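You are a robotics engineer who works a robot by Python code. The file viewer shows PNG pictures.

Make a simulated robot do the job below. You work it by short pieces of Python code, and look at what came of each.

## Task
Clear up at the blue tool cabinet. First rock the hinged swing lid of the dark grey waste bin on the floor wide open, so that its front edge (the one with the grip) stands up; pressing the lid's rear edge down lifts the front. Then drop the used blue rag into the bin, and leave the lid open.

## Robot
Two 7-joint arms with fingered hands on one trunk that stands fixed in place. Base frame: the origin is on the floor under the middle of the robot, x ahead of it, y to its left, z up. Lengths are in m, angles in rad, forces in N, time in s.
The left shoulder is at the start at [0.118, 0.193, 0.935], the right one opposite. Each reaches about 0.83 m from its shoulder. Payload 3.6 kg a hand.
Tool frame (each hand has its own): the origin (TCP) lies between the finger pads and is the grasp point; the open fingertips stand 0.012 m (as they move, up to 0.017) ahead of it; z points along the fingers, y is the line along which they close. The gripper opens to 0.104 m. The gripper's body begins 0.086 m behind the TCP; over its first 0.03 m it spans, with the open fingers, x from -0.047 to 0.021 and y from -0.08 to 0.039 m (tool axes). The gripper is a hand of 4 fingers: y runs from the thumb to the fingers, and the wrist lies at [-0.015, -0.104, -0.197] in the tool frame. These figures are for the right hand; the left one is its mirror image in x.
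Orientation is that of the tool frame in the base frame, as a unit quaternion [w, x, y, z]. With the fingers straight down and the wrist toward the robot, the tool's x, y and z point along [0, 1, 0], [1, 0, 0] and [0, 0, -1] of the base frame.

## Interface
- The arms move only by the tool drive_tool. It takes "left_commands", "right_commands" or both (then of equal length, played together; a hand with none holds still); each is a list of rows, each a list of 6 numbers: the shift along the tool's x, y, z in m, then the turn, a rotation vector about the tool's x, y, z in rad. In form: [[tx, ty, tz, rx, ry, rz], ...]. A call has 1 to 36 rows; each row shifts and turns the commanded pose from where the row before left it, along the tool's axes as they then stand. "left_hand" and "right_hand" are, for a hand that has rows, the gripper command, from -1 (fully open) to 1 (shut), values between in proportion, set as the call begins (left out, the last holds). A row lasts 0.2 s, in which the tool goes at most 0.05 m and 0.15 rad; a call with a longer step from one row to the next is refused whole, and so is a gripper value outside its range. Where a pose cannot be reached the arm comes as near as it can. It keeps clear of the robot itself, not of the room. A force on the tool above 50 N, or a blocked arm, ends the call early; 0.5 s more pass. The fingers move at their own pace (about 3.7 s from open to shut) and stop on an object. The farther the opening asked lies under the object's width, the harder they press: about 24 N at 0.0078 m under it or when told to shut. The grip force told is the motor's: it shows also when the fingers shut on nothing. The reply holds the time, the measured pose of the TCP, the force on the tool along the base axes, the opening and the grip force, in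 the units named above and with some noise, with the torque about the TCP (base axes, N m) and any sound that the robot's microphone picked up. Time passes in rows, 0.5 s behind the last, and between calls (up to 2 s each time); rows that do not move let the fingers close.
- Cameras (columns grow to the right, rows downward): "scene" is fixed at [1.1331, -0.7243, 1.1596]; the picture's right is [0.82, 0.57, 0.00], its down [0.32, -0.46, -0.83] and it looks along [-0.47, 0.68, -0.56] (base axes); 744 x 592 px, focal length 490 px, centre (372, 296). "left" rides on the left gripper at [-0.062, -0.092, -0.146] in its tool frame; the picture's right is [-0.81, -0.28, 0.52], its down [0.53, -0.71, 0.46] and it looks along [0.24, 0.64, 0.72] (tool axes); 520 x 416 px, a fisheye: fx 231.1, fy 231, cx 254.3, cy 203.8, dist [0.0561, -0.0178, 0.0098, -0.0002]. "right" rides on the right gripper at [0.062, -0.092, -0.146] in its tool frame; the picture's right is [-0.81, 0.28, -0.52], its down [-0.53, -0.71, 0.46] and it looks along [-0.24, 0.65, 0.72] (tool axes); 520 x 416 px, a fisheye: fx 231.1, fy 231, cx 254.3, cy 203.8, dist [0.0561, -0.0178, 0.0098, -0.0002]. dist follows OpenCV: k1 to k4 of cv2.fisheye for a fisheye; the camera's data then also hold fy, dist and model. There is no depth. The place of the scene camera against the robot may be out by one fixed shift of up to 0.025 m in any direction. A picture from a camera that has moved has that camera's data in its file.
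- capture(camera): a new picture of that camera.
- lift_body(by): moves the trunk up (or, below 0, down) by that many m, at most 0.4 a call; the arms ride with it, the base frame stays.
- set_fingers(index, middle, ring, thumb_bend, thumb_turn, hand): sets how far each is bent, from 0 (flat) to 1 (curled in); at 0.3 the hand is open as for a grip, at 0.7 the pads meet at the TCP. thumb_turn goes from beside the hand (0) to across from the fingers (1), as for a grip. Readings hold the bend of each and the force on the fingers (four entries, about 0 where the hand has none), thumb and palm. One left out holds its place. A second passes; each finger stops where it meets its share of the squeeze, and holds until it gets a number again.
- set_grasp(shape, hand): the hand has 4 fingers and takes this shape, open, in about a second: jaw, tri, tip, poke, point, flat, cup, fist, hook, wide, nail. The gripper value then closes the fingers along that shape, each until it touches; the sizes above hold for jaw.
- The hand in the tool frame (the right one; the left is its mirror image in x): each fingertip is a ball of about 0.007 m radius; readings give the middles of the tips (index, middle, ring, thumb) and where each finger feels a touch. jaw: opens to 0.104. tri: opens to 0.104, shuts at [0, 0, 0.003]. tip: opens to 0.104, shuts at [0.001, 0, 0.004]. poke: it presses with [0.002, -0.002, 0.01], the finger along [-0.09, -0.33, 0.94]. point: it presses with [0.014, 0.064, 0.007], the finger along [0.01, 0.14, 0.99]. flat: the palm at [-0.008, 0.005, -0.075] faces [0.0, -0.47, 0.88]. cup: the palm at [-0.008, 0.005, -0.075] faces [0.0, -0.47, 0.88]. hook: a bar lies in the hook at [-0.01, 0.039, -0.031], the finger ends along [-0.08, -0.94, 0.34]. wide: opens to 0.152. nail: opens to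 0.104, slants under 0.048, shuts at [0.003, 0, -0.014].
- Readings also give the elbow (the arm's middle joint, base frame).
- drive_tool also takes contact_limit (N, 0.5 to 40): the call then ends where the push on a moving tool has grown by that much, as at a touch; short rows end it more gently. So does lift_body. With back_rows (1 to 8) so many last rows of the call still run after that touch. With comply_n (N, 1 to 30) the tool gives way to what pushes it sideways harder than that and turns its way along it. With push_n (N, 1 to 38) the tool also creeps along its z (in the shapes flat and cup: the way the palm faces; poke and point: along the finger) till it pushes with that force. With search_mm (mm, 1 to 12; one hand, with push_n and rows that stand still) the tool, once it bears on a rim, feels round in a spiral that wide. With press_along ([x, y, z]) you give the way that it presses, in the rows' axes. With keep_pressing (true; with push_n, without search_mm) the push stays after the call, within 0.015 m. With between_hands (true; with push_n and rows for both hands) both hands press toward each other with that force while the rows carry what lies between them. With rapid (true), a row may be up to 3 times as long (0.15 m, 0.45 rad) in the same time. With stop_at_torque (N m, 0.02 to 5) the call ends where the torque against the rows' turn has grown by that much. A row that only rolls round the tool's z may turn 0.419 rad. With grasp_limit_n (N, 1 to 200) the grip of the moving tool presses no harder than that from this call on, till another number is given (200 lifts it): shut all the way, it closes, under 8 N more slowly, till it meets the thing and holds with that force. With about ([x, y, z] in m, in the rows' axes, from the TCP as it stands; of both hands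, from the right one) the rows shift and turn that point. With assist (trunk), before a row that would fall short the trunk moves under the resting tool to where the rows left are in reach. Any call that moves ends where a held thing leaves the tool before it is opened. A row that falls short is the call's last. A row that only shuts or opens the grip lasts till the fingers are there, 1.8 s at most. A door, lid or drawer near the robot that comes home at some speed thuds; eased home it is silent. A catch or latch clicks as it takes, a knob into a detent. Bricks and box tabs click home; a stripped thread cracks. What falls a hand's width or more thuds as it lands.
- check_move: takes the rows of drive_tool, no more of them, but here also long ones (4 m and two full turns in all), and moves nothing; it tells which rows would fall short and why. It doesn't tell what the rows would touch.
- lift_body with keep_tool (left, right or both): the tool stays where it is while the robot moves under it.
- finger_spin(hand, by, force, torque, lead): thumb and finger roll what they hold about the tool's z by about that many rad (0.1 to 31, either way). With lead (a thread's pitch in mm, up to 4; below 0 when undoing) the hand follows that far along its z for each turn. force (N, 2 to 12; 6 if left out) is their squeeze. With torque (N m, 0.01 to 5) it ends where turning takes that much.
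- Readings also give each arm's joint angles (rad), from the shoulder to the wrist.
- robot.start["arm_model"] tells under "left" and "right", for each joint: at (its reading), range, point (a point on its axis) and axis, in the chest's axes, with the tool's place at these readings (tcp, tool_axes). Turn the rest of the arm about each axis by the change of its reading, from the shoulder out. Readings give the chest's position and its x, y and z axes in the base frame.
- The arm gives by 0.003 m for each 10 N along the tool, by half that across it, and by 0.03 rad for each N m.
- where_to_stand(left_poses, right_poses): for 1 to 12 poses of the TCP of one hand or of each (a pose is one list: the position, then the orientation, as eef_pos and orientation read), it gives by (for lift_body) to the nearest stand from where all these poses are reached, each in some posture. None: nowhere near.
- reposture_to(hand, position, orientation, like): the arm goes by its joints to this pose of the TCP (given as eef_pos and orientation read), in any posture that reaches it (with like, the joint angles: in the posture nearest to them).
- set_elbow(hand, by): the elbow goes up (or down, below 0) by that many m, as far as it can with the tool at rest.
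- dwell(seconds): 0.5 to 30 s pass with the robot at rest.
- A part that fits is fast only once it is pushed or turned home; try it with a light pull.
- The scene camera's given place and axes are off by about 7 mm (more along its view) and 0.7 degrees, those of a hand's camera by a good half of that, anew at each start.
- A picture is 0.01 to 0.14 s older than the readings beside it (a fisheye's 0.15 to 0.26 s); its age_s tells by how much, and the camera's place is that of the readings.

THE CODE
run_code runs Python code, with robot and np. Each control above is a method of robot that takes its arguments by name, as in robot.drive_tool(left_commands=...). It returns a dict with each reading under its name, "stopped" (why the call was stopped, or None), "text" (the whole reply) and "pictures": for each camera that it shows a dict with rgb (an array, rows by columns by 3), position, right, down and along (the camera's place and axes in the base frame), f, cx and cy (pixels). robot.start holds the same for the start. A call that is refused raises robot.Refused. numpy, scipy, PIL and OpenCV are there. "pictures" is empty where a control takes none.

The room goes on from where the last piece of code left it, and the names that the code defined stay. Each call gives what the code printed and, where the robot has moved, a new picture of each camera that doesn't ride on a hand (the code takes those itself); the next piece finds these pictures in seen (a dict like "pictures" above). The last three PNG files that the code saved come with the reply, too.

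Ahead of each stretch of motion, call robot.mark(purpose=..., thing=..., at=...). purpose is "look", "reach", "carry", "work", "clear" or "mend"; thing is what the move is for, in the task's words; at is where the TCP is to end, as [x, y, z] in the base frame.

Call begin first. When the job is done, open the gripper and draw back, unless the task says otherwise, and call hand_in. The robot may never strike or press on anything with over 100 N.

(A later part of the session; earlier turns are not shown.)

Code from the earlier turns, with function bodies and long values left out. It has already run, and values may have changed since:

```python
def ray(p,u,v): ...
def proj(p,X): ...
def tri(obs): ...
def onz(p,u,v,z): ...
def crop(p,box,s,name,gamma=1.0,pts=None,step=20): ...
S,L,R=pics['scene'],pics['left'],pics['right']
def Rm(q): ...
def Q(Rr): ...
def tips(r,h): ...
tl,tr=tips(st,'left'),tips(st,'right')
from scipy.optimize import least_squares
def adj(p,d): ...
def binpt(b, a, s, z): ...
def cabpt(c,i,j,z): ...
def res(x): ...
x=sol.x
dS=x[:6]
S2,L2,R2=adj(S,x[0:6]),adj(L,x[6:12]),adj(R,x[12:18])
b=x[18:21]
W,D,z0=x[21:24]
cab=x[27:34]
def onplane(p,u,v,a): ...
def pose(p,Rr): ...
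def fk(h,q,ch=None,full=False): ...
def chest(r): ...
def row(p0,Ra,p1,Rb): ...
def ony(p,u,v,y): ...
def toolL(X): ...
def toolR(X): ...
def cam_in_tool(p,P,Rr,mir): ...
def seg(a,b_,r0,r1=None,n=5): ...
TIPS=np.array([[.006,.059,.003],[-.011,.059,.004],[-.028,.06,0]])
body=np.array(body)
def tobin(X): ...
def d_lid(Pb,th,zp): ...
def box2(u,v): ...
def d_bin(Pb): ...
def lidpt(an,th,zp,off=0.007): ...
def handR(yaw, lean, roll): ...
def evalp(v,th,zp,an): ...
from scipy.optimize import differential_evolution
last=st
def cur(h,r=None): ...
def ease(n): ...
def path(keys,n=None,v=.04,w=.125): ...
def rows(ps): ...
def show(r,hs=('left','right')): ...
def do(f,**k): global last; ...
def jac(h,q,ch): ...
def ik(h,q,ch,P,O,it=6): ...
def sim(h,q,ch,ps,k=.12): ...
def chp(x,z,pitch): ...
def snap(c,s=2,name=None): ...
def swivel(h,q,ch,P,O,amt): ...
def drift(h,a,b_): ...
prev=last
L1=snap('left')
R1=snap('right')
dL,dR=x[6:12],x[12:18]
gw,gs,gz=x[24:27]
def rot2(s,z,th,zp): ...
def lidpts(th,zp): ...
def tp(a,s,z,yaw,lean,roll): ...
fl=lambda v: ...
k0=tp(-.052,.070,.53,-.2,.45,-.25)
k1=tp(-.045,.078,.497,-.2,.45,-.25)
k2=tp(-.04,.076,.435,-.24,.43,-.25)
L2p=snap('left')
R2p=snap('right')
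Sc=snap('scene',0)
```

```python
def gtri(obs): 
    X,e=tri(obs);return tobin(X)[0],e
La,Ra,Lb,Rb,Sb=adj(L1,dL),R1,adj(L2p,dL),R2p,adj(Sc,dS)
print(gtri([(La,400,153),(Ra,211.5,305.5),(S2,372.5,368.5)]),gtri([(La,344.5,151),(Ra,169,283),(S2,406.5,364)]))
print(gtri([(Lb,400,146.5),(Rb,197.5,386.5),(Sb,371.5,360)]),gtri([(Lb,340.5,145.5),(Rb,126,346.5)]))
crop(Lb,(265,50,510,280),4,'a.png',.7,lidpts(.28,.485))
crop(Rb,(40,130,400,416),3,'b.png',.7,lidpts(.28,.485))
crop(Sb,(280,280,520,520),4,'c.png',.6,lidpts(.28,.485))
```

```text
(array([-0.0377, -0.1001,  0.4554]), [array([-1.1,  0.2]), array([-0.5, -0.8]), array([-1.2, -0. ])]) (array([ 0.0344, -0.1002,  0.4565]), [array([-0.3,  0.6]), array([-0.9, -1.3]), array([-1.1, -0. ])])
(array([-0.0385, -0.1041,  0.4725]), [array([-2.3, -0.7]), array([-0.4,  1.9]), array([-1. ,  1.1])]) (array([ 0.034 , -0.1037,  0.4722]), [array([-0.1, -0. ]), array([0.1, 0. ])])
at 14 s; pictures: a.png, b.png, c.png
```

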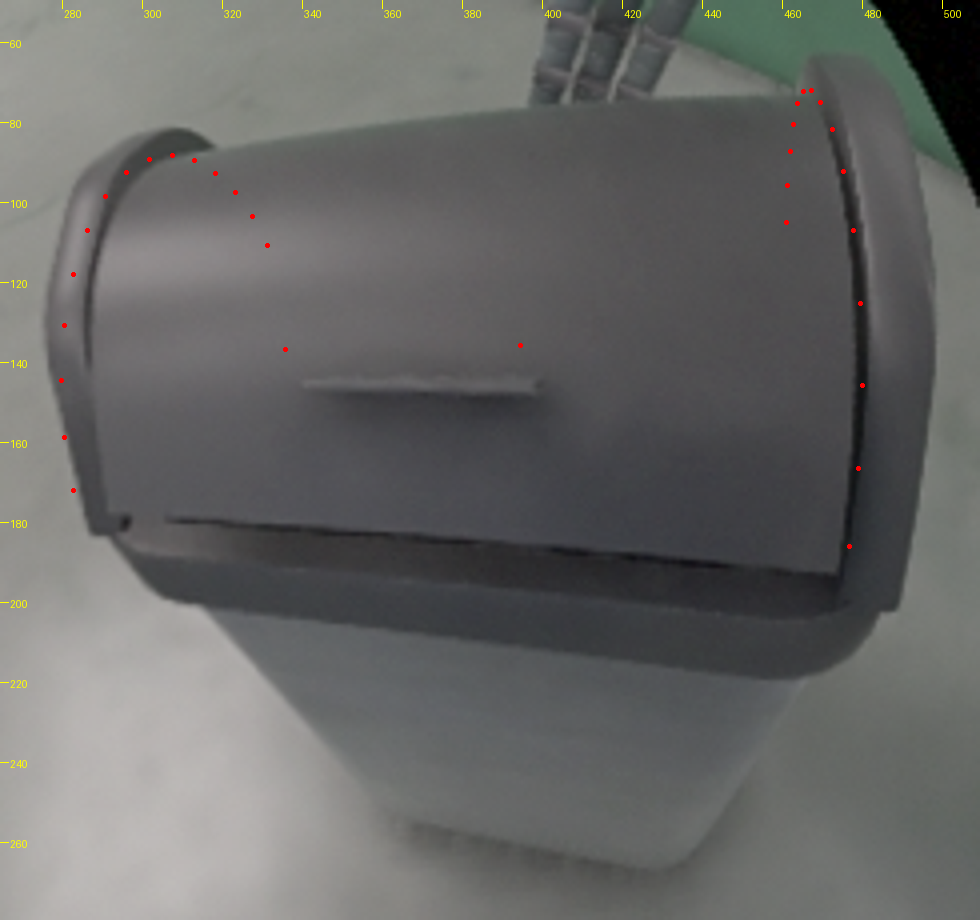

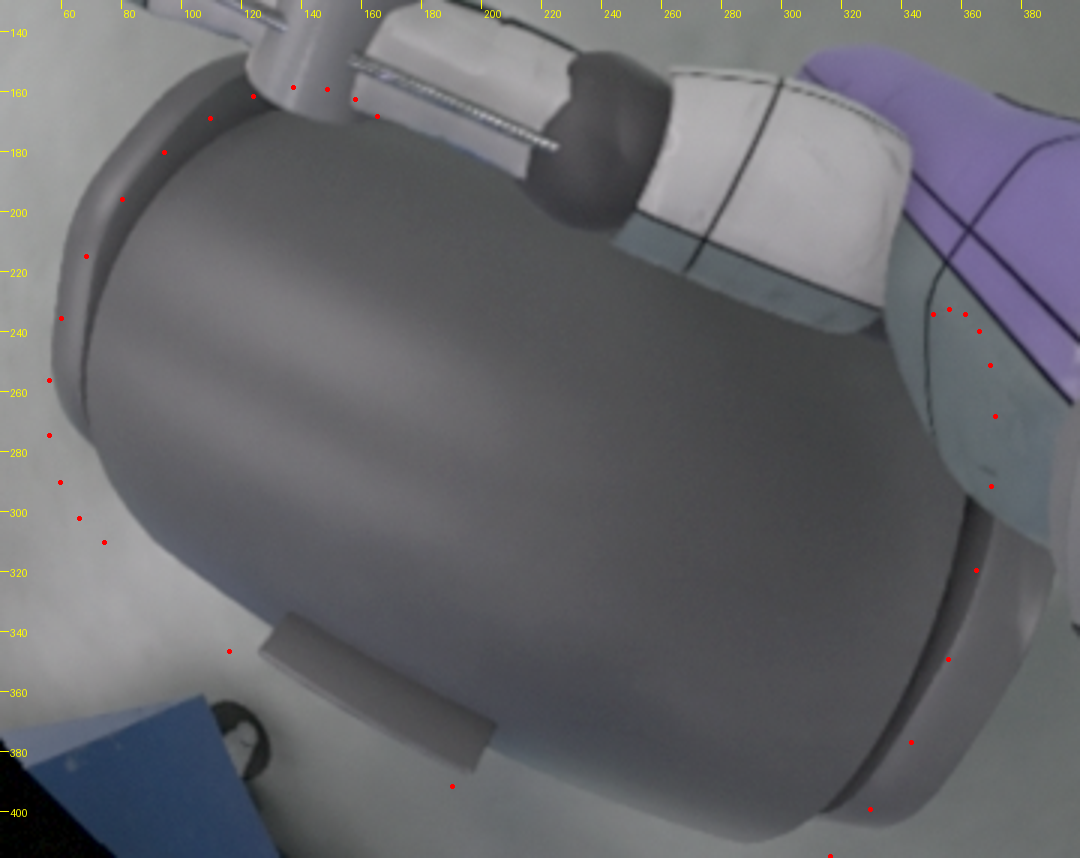

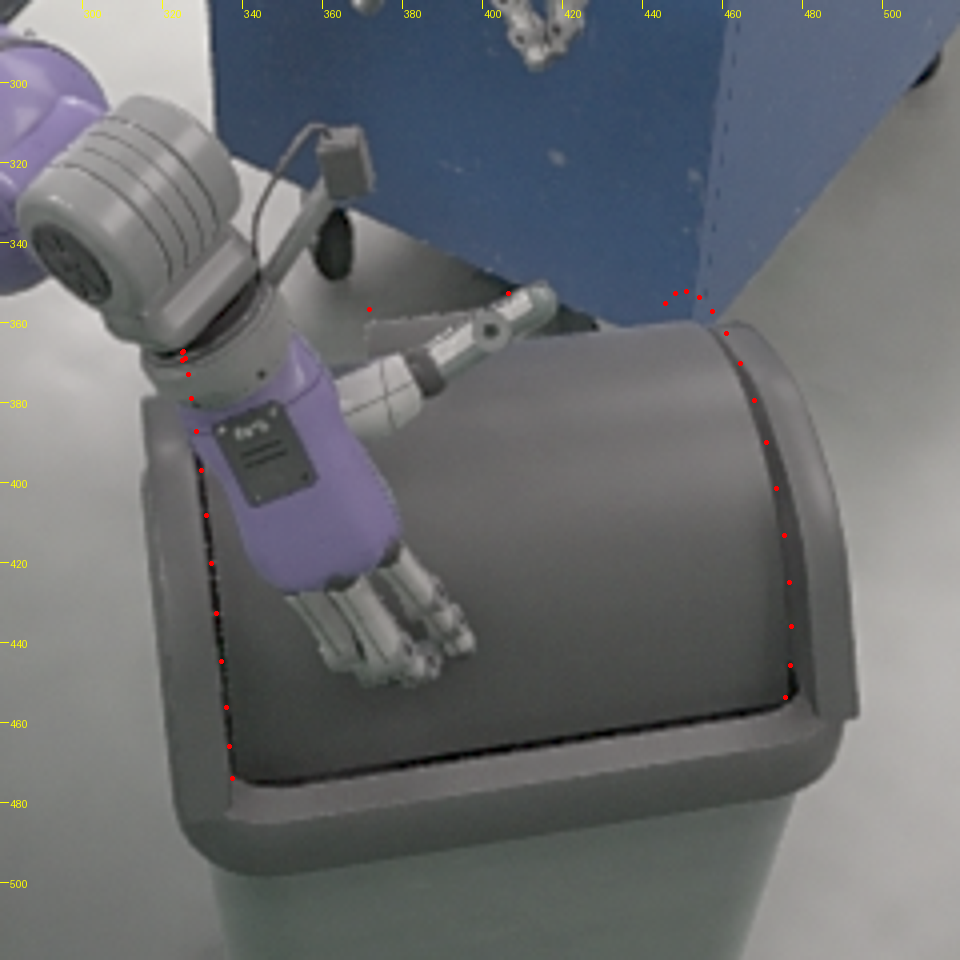

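```python
def adjc(p,d):
    B=np.c_[p['right'],p['down'],p['along']];return adj(p,np.r_[B@d[:3],B@d[3:]])
edges=[('R',R,0,[(123.7,128.2),(132.8,117.5),(142.8,110.8),(154.5,107.2),(166.2,106.5),(177.8,108.5),(187,114.8),(191.5,123.7)]),
('R',R1,0,[(155.8,172.5),(140.8,189.5),(132.5,207),(128.3,227),(129.5,245.8),(137,263.3)]),
('R',R2p,1,[(130.2,166.8),(109.5,175.5),(92.8,191.2),(79.5,211.2),(71.2,234.5),(68.2,257.8),(71.8,279.5),(81.2,297.8)]),
('S',S,0,[(457.5,364.1),(464.5,376.5),(471.1,394.5),(475.9,416.5),(478.9,438.5),(480.9,455.5)]),
('S',Sc,1,[(457.5,361.5),(465,377),(471,397),(475,422),(477,447)]),
('L',L1,0,[(314.5,83.3),(302,88.3),(294,100.8),(291.3,119.5),(292,144.5),(295,167),(297.5,177.8)]),
('L',L2p,1,[(318.3,86.5),(302,91.5),(291.5,105.8),(287.8,127),(288.3,154.5),(291.5,177.8)])]
tr2=tips(last,'right');tl2=tips(last,'left')
def prof(u,Dl,ze,H,p): return Dl*u,ze+H*(1-abs(u)**p)
def projs(p,Xs): return np.array([proj(p,X) for X in Xs])
def pl_dist(c,pt):
    a=c[:-1];d=c[1:]-a;t=np.clip(((pt-a)*d).sum(1)/(d*d).sum(1),0,1);e=a+t[:,None]*d-pt
    i=np.argmin((e*e).sum(1));return np.sign(d[i,0]*e[i,1]-d[i,1]*e[i,0])*np.linalg.norm(e[i])
def res2(x):
    f={'S':lambda p:adj(p,x[0:6]),'L':lambda p:adjc(p,x[6:12]),'R':lambda p:adjc(p,x[12:18])}
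    b=x[18:21];Wl,Dl,ze,H,pw,gw,gs,gz,zp,th=x[21:31];c=x[31:38]
    o=[]
    def a(p,X,u,v,w=1): o.extend((proj(p,X)-[u,v])*w)
    s,l,r=f['S'](S),f['L'](L),f['R'](R);l1,l2,r1,r2=f['L'](L1),f['L'](L2p),f['R'](R1),f['R'](R2p)
    a(s,tl[3],362,186.7);a(s,tl[0],403,199.5)
    a(s,tr[3],174.3,248.7);a(s,tr[0],224.2,267.5);a(s,tr[1],216.3,274);a(s,tr[2],207.3,276.3)
    a(s,tr2[0],394.5,439.5);a(s,tr2[1],383.5,446.5);a(s,tl2[0],413.5,293)
    A=binpt(b,-gw,gs,gz);B=binpt(b,gw,gs,gz)
    a(s,A,372.5,368.5);a(l,A,405.5,150.5);a(r,A,138.5,166.5);a(l1,A,400,153);a(r1,A,211.5,305.5)
    a(s,B,406.5,364);a(l,B,371.5,148.5);a(r,B,135,142);a(l1,B,344.5,151);a(r1,B,169,283)
    A=binpt(b,-gw,*rot2(gs,gz,th,zp));B=binpt(b,gw,*rot2(gs,gz,th,zp))
    a(l2,A,400,146.5);a(r2,A,197.5,386.5);a(s,A,371.5,360);a(l2,B,340.5,145.5);a(r2,B,126,346.5)
    a(l2,binpt(b,Wl,*rot2(-Dl,ze,th,zp)),291.5,177.8);a(l2,binpt(b,-Wl,*rot2(-Dl,ze,th,zp)),474,192.5)
    a(l1,binpt(b,Wl,-Dl,ze),297.5,178,.5);a(l1,binpt(b,-Wl,-Dl,ze),472,193,.5)
    a(s,binpt(b,-Wl,Dl,ze),339.5,477.5,.5);a(s,binpt(b,Wl,Dl,ze),481,456,.5)
    for k,p,m,pts in edges:
        cv=projs(f[k](p),[binpt(b,Wl,*rot2(*prof(u,Dl,ze,H,pw),th*m,zp)) for u in np.linspace(-1.05,1.05,29)])
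        o.extend([pl_dist(cv,np.array(t)) for t in pts])
    zb,zt=c[5],c[6]
    a(s,cabpt(c,0,0,zb),452,369.5,.7);a(l,cabpt(c,0,0,zb),295.5,284.5,.7);a(r,cabpt(c,0,0,zb),38.3,160.3,.7)
    a(l1,cabpt(c,0,0,zb),258.8,328,.7);a(r1,cabpt(c,0,0,zb),123.3,333.3,.7);a(r2,cabpt(c,0,0,zb),107.8,361,.7)
    a(s,cabpt(c,1,0,zb),334,317);a(s,cabpt(c,0,1,zb),530.5,272)
    a(s,cabpt(c,0,0,zt),485.5,66);a(s,cabpt(c,1,0,zt),317.3,48.3);a(s,cabpt(c,0,1,zt),579.5,32)
    o.extend(x[0:3]/0.014);o.extend(x[3:6]/0.008)
    for k in(6,12): o.extend(x[k:k+3]/0.003);o.extend(x[k+3:k+6]/0.005)
    return np.array(o)
y0=np.r_[dS,np.zeros(12),b,.128,.108,.404,.085,2,.036,-.1,.456,.485,.17,cab]
sol=least_squares(res2,y0,x_scale='jac',max_nfev=30);y=sol.x
print(y[:18].reshape(3,6),y[18:21],y[21:31],y[31:],np.sqrt(np.mean(sol.fun**2)))
print(np.sqrt(np.diag(np.linalg.inv(sol.jac.T@sol.jac)))[21:31])
```

```text
[[ 0.0129 -0.0029 -0.0078 -0.0047  0.0019  0.0012]
 [-0.0018  0.0027  0.0017 -0.0082  0.0025  0.0036]
 [-0.0009 -0.0008 -0.0043  0.0004 -0.0022  0.005 ]] [ 0.8077 -0.1574  0.7735] [ 0.1292  0.1109  0.4047  0.0872  2.3984  0.0369 -0.0969  0.4557  0.4878
  0.1498] [ 0.7078  0.3091 -0.0011  0.4525  0.6758  0.1279  0.969 ] 0.762447226295839
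[0.0009 0.0011 0.0021 0.0015 0.0988 0.0004 0.0009 0.0017 0.0062 0.0095]
at 14 s; pictures: none, as the robot has not moved
```

```python
dS=y[:6];cL=y[6:12];cR=y[12:18];b=y[18:21];Wl,Dl,ze,H,pw,gw,gs,gz,_,_=y[21:31];cab=y[31:38];ZP=.484;W=Wl
S2=adj(S,dS)
ax=np.array([np.cos(b[2]),np.sin(b[2]),0]); rr=np.array([ax[1],-ax[0],0]); C0=np.array([b[0],b[1],0])
UU=np.linspace(-1,1,121);PS,PZ=prof(UU,Dl,ze,H,pw)
def d_lid(Pb,th,zp):
    s0,z1=rot2(Pb[:,1],Pb[:,2],-th,zp)
    d=np.hypot(s0[:,None]-PS,z1[:,None]-PZ).min(1)
    ins=(abs(s0)<Dl)&(z1<prof(s0/Dl,Dl,ze,H,pw)[1])&(z1>ze)
    da=np.maximum(abs(Pb[:,0])-W,0)
    return np.where(ins&(da==0),-d,np.hypot(np.where(ins,0,d),da))
def lidpt(u,th,zp,off=.007):
    s,z=prof(u,Dl,ze,H,pw);s2,z2=prof(u+1e-4,Dl,ze,H,pw);n=np.array([-(z2-z),s2-s]);n/=np.linalg.norm(n)
    return rot2(s+off*n[0],z+off*n[1],th,zp)
def lidpts(th,zp):
    P=[binpt(b,a,*lidpt(u,th,zp,0)) for a in(-W,W) for u in np.linspace(-1,1,15)]
    return P+[binpt(b,a,*rot2(gs,gz,th,zp)) for a in(-gw,gw)]
print(tobin(tips(last,'right')),d_lid(tobin(tips(last,'right')),.15,ZP))
for u in(.75,.85):
    for th in(.5,.8,1.1,1.3,1.5):
        def f(v):
            c1,c2,d,_,_=evalp(v,th,ZP,u);return -min(c1+.005,c2,.6-d)
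        o=differential_evolution(f,[(-.11,.02),(-.3,.3),(0,.6),(-.7,.7)],seed=0,maxiter=25,popsize=10,polish=False)
        print(u,th,o.x,np.array(evalp(o.x,th,ZP,u)[:3]),np.round(lidpt(u,th,ZP),3))
```

```text
[[-0.0257  0.0828  0.446 ]
 [-0.0399  0.0808  0.4378]
 [-0.0567  0.0817  0.433 ]
 [ 0.013   0.0452  0.6078]] [0.0102 0.0042 0.0028 0.1225]
0.75 0.5 [-0.0202 -0.2983  0.4415 -0.2366] [0.0192 0.0249 0.5758] [0.063 0.414]
0.75 0.8 [-0.0255 -0.2989  0.413  -0.1029] [0.012  0.0175 0.5829] [0.039 0.399]
0.75 1.1 [-0.0313 -0.2564  0.4017  0.0546] [0.005  0.0103 0.5898] [0.012 0.391]
0.75 1.3 [-0.0244 -0.09    0.472   0.1731] [-0.0001  0.0056  0.5949] [-0.007  0.39 ]
0.75 1.5 [-0.0476 -0.0989  0.3629  0.2815] [-0.0054 -0.0006  0.6006] [-0.025  0.393]
0.85 0.5 [-0.0318 -0.2958  0.3405 -0.2632] [0.0135 0.0196 0.5815] [0.065 0.395]
0.85 0.8 [-0.0513 -0.2637  0.2382 -0.1173] [0.006  0.0112 0.5881] [0.036 0.379]
0.85 1.1 [-0.0517 -0.1506  0.2847  0.0853] [-0.0013  0.0038  0.5962] [0.003 0.373]
0.85 1.3 [-0.0478 -0.1475  0.3439  0.2354] [-0.0077 -0.0025  0.6027] [-0.019  0.375]
0.85 1.5 [-0.0584 -0.1719  0.326   0.3737] [-0.0137 -0.0084  0.6084] [-0.04   0.381]
at 14 s; pictures: none, as the robot has not moved
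```

```python
K={.5:tp(-.036,.063,.412,-.25,.42,-.19),.8:tp(-.032,.038,.397,-.25,.41,-.09),.95:tp(-.032,.024,.392,-.24,.41,-.02),1.1:tp(-.032,.010,.389,-.22,.41,.06),1.3:tp(-.032,-.008,.389,-.15,.42,.17)}
ps=path([cur('right'),K[.5],K[.8],K[.95]],12)
print(robot.check_move(right_commands=rows(ps))['text'][:200])
robot.mark(purpose='work',thing="press the swing lid's rear edge down",at=fl(K[.95][0]))
do(robot.drive_tool,right_commands=rows(ps),contact_limit=3)
print(tobin(tips(last,'right')))
L3=adjc(snap('left',0),cL);S3=adj(snap('scene',0),dS);R3=adjc(snap('right'),cR)
crop(L3,(240,0,520,280),4,'a.png',.7,lidpts(.9,ZP));crop(S3,(280,280,520,590),4,'b.png',.6,lidpts(.9,ZP))
```

```text
every row is in reach
right fingertips at the last pose, as now bent (base frame): [[0.816, -0.189, 0.398], [0.803, -0.196, 0.39], [0.791, -0.207, 0.386], [0.846, -0.161, 0.563]]
t 16.7 stopped None chest [0.1485, -0.0005, 0.7902] [-0.002, 0.534]
  left [0.6518, 0.0607, 0.5435] [0.024, 0.705, 0.709, 0.03] F [0.0, 0.2, 0.3] elbow [0.3334, 0.1175, 0.5243] q [1.342, -0.223, -0.222, 1.925, -0.276, -1.758, 0.126] ff [0.0, 0.0, 0.1, 0.0, 0.0, 0.0] gap 0.104
  right [0.7754, -0.1648, 0.4358] [-0.401, 0.859, 0.305, 0.088] F [0.6, -0.2, -0.7] elbow [0.4315, -0.237, 0.6201] q [1.794, 0.136, 0.002, 0.721, 0.412, -1.428, 0.92] ff [0.0, 0.8, 0.4, 0.0, 0.0, 0.0] gap 0.1546
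   right_touch [None, [-0.0113, 0.0538, 0.0062], [-0.0281, 0.0537, 0.0021], None]
   right joints allow a turn about the tool's z of [0.175, -1.047]
   stops so far 1
[[-0.0168  0.0266  0.3986]
 [-0.0312  0.0236  0.3912]
 [-0.0479  0.0222  0.3866]
 [ 0.0245  0.0275  0.564 ]]
at 17 s; pictures: scene, right.png, a.png, b.png
```

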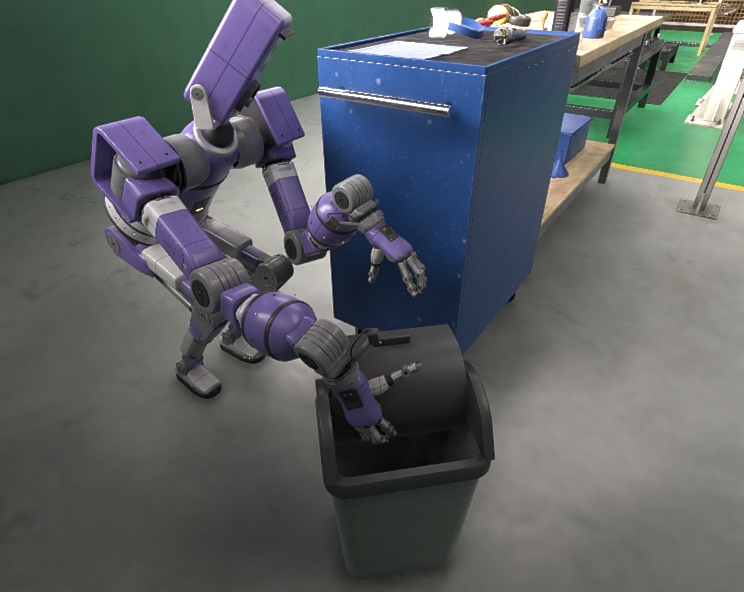

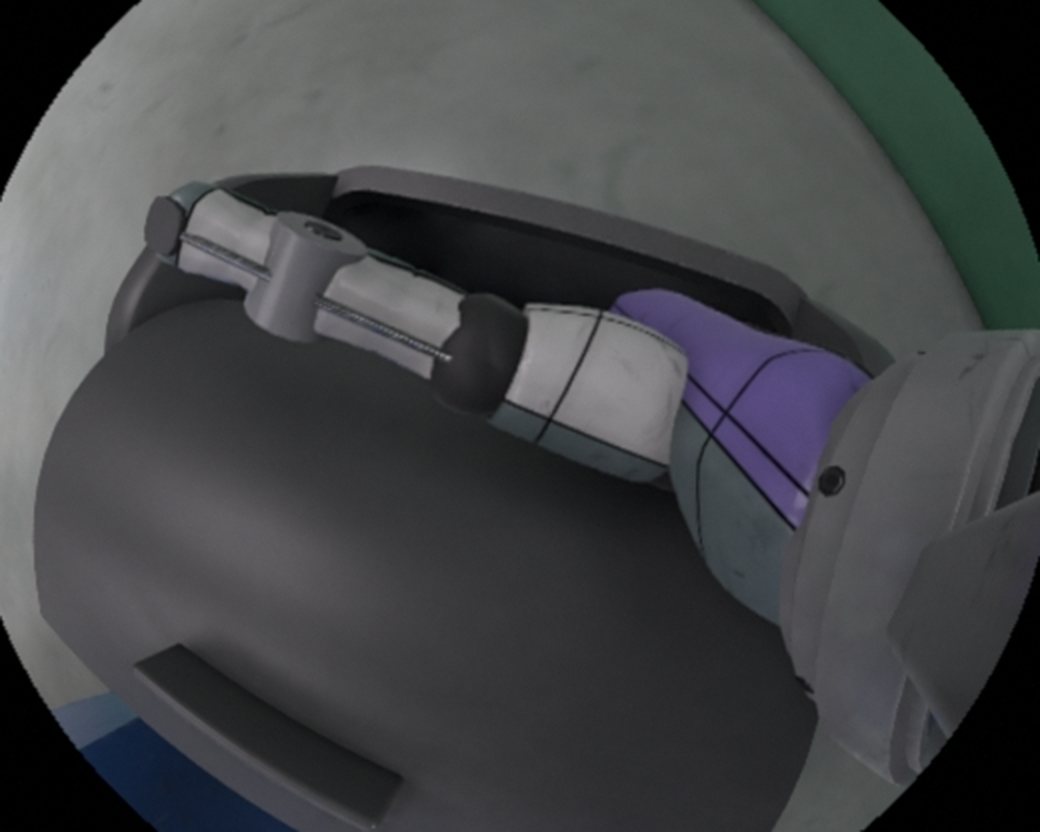

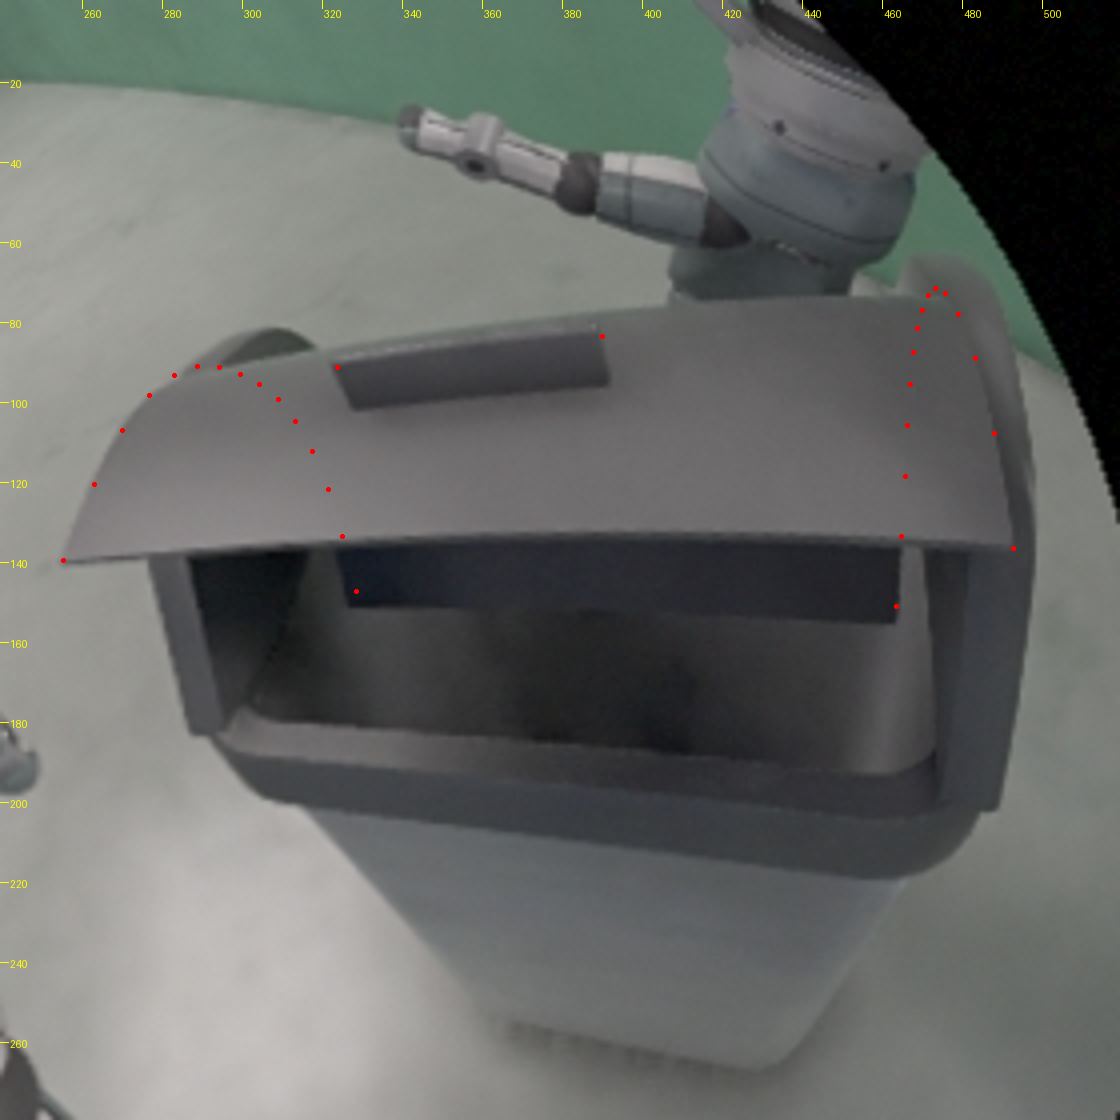

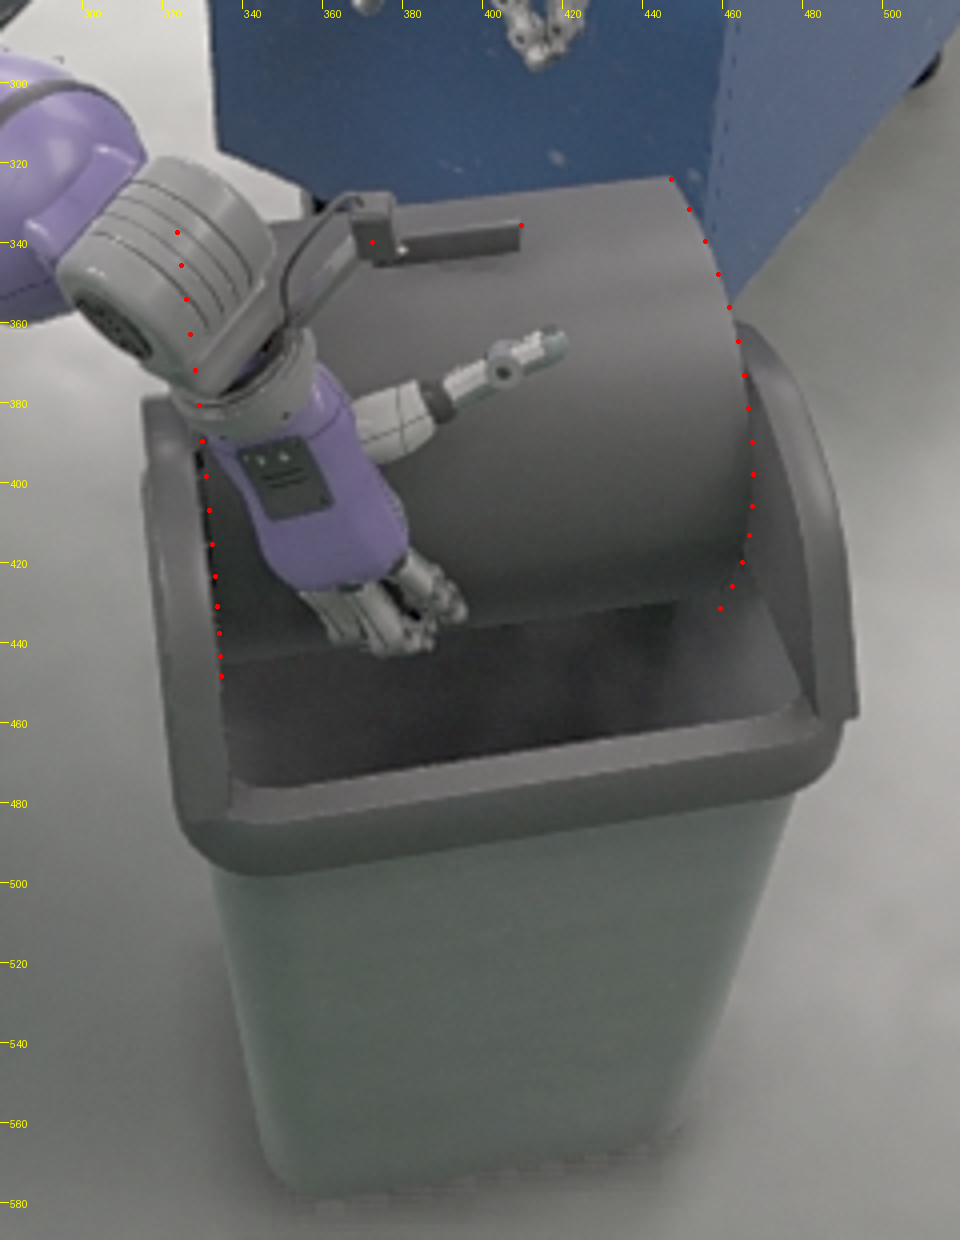

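```python
ps=path([cur('right'),K[1.1],K[1.3]],10)
ck=robot.check_move(right_commands=rows(ps))['text'];print(ck[:200])
if ck.startswith('every'):
    robot.mark(purpose='work',thing="press the swing lid's rear edge down",at=fl(K[1.3][0]))
    do(robot.drive_tool,right_commands=rows(ps),contact_limit=2.5)
print(tobin(tips(last,'right')))
L3=adjc(snap('left',0),cL);S3=adj(snap('scene',0),dS);R3=adjc(snap('right'),cR)
crop(L3,(240,0,520,280),4,'a.png',.7,lidpts(1.2,ZP));crop(S3,(280,280,520,590),4,'b.png',.6,lidpts(1.2,ZP))
```

```text
every row is in reach
right fingertips at the last pose, as now bent (base frame): [[0.794, -0.167, 0.396], [0.781, -0.175, 0.388], [0.769, -0.185, 0.384], [0.839, -0.155, 0.559]]
t 19.2 stopped None chest [0.1486, -0.0006, 0.7902] [-0.002, 0.534]
  left [0.6519, 0.0607, 0.5435] [0.024, 0.704, 0.709, 0.031] F [-0.2, 0.0, -0.3] elbow [0.3334, 0.1175, 0.5243] q [1.342, -0.223, -0.222, 1.925, -0.276, -1.756, 0.126] ff [0.0, 0.1, 0.1, 0.0, 0.1, 0.0] gap 0.104
  right [0.7566, -0.1523, 0.4384] [-0.472, 0.822, 0.316, 0.044] F [1.4, -2.8, -1.5] elbow [0.4455, -0.24, 0.6511] q [1.895, 0.143, 0.045, 0.496, 0.494, -1.473, 0.805] ff [1.5, 1.2, 0.0, 0.0, 0.1, 0.0] gap 0.1556
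   right_touch [[0.0061, 0.0549, 0.0057], [-0.0106, 0.0558, 0.0061], None, None]
   right joints allow a turn about the tool's z of [0.0, -0.873]
   stops so far 1
[[-0.0172 -0.0012  0.3945]
 [-0.0318 -0.0055  0.3867]
 [-0.0488 -0.0067  0.3831]
 [ 0.023   0.0205  0.5588]]
at 19 s; pictures: scene, right.png, a.png, b.png
```

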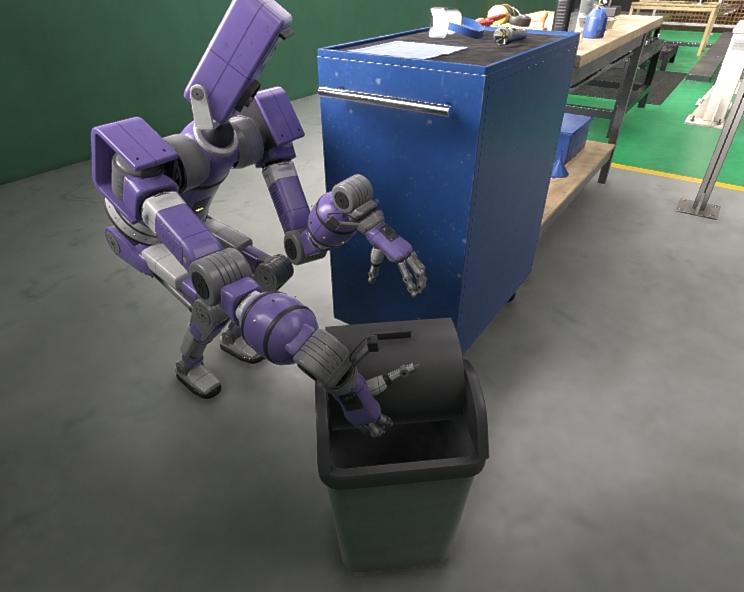

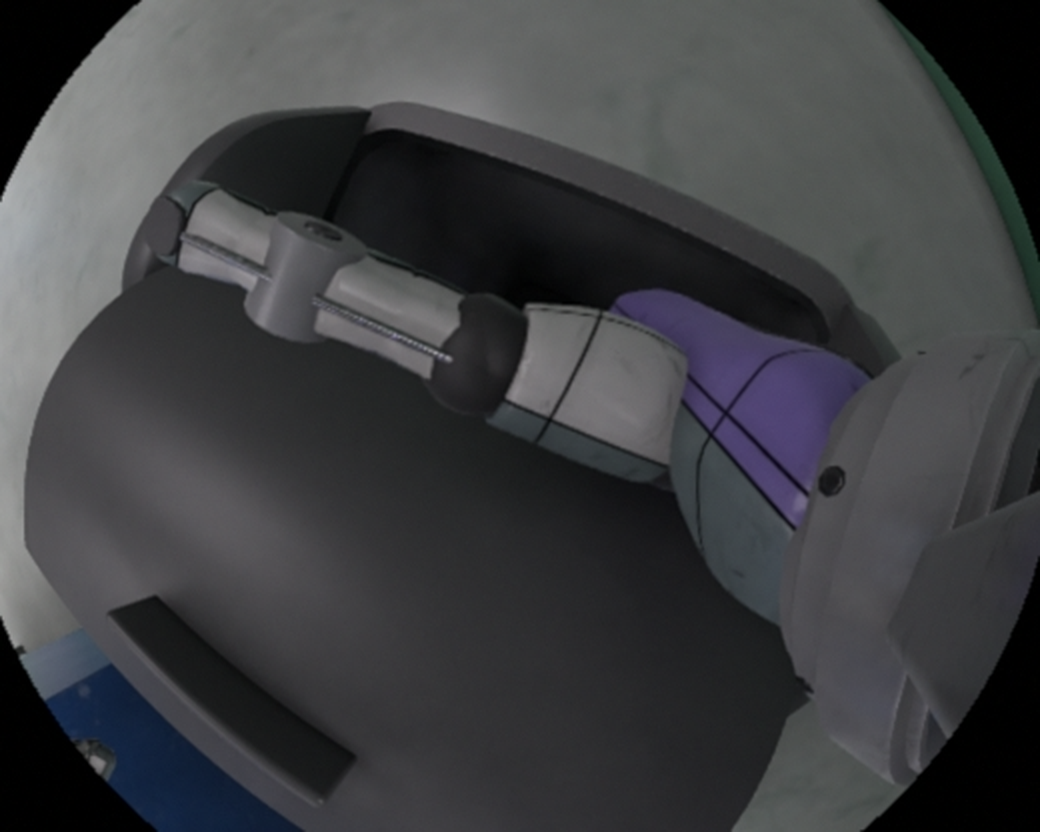

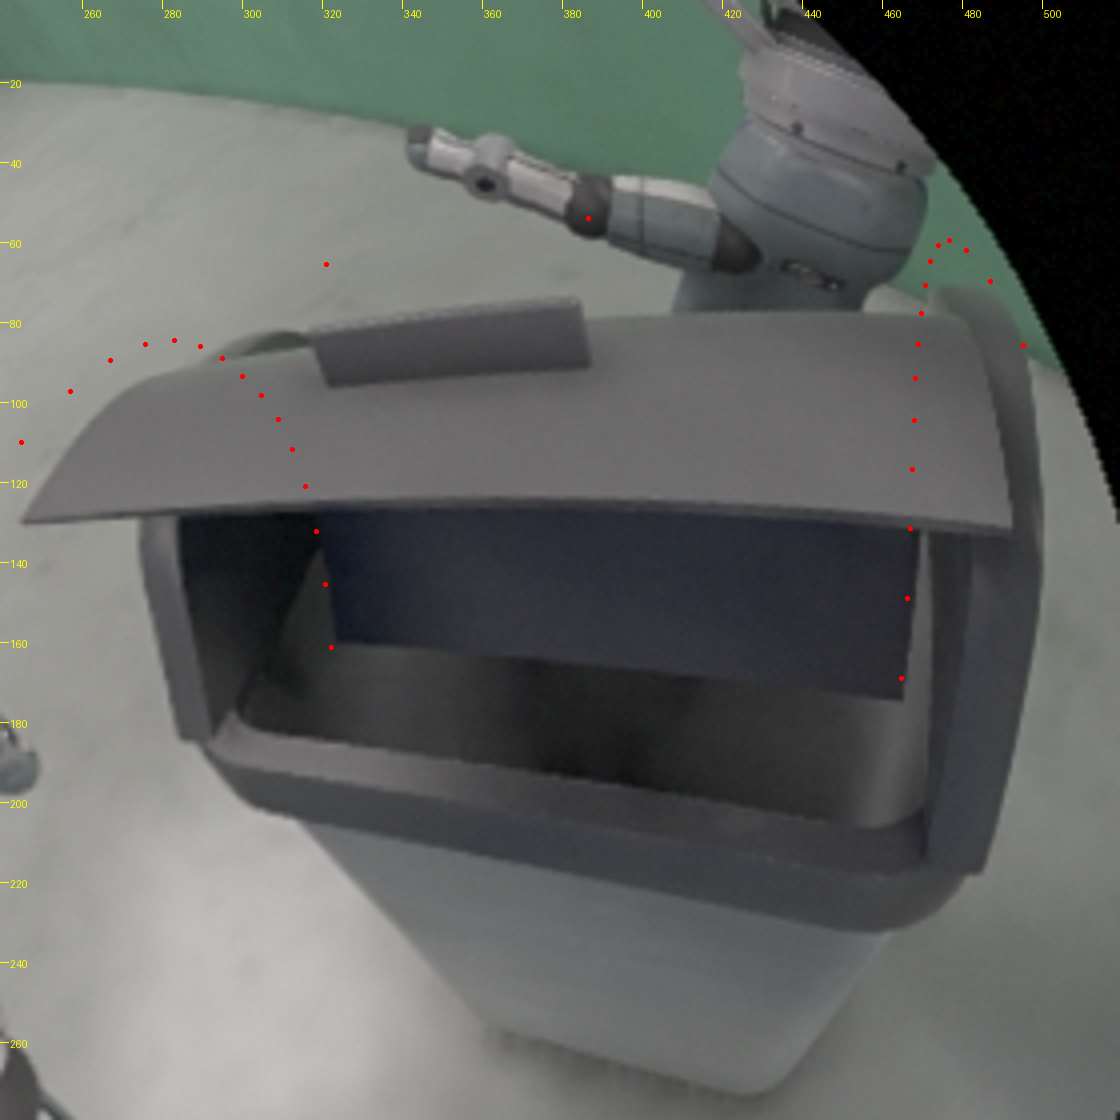

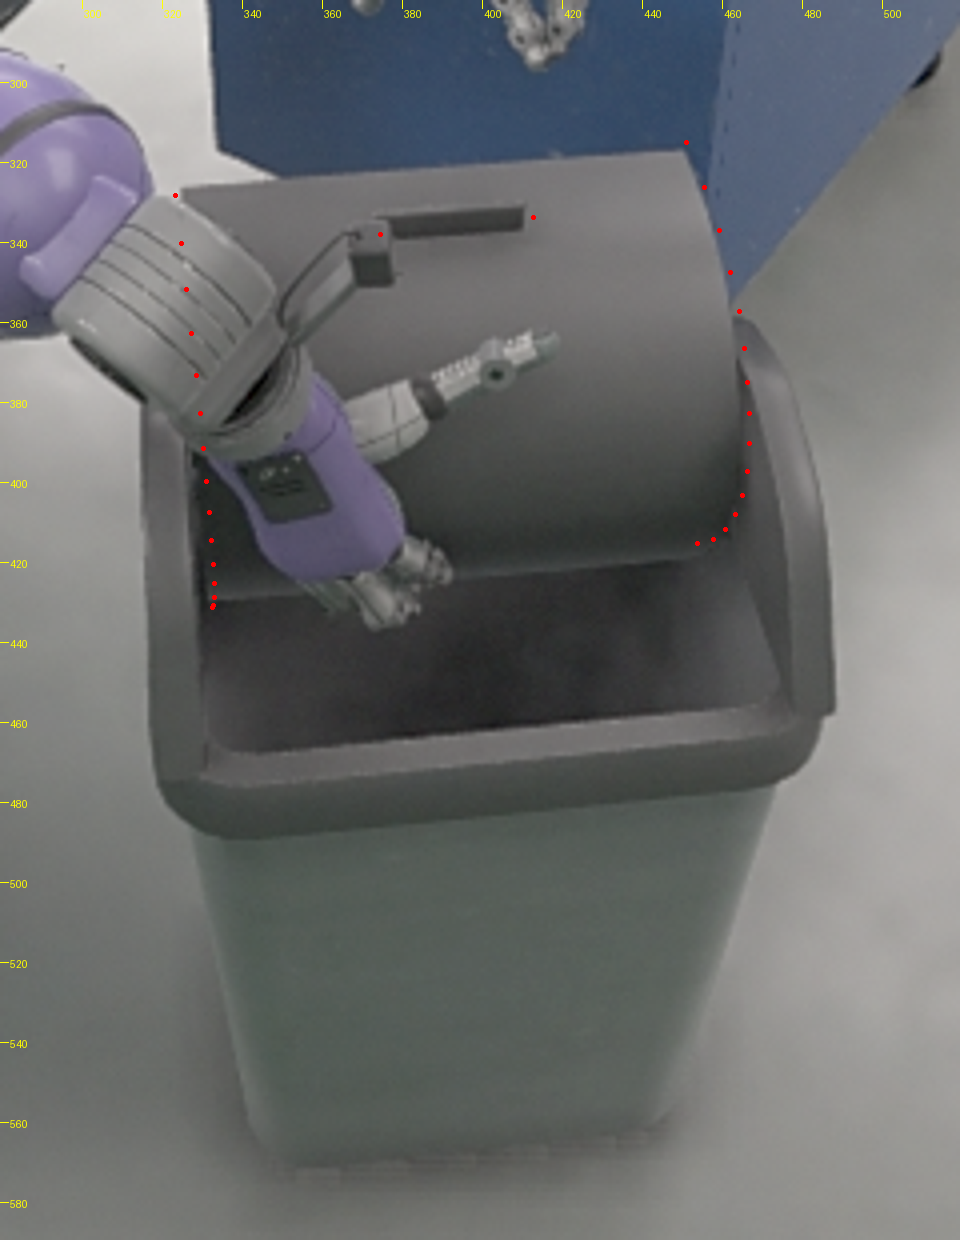

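```python
ks=[cur('right'),tp(-.032,.028,.392,-.2,.41,.0),tp(-.038,.052,.44,-.2,.43,-.15),tp(-.055,.06,.54,-.1,.45,-.25)]
ps=path(ks,8)
ck=robot.check_move(right_commands=rows(ps))['text'];print(ck[:100])
if ck.startswith('every'):
    robot.mark(purpose='clear',thing="swing lid of the waste bin",at=fl(ks[-1][0]))
    do(robot.drive_tool,right_commands=rows(ps))
L4=adjc(snap('left',0),cL);S4=adj(snap('scene',0),dS);R4=adjc(snap('right'),cR)
crop(L4,(240,0,520,280),4,'a.png',.7);crop(S4,(280,280,520,590),4,'b.png',.6)
```

```text
every row is in reach
right fingertips at the last pose, as now bent (base frame): [[0.822, -0.228, 
t 21.3 stopped None chest [0.1486, -0.0005, 0.7902] [-0.002, 0.534]
  left [0.6518, 0.0606, 0.5435] [0.025, 0.705, 0.709, 0.03] F [-0.3, -0.1, -0.3] elbow [0.3334, 0.1175, 0.5243] q [1.342, -0.223, -0.222, 1.925, -0.276, -1.758, 0.126] ff [0.1, 0.0, 0.0, 0.0, 0.0, 0.0] gap 0.104
  right [0.7731, -0.2038, 0.5708] [-0.287, 0.857, 0.41, 0.12] F [-0.1, 0.2, -0.4] elbow [0.433, -0.2722, 0.6331] q [1.82, 0.262, -0.117, 1.162, 0.461, -1.67, 0.89] ff [0.0, 0.1, 0.0, 0.1, 0.1, 0.0] gap 0.1549
   right joints allow a turn about the tool's z of [0.873, -1.396]
   stops so far 1
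at 21 s; pictures: scene, right.png, a.png, b.png
```

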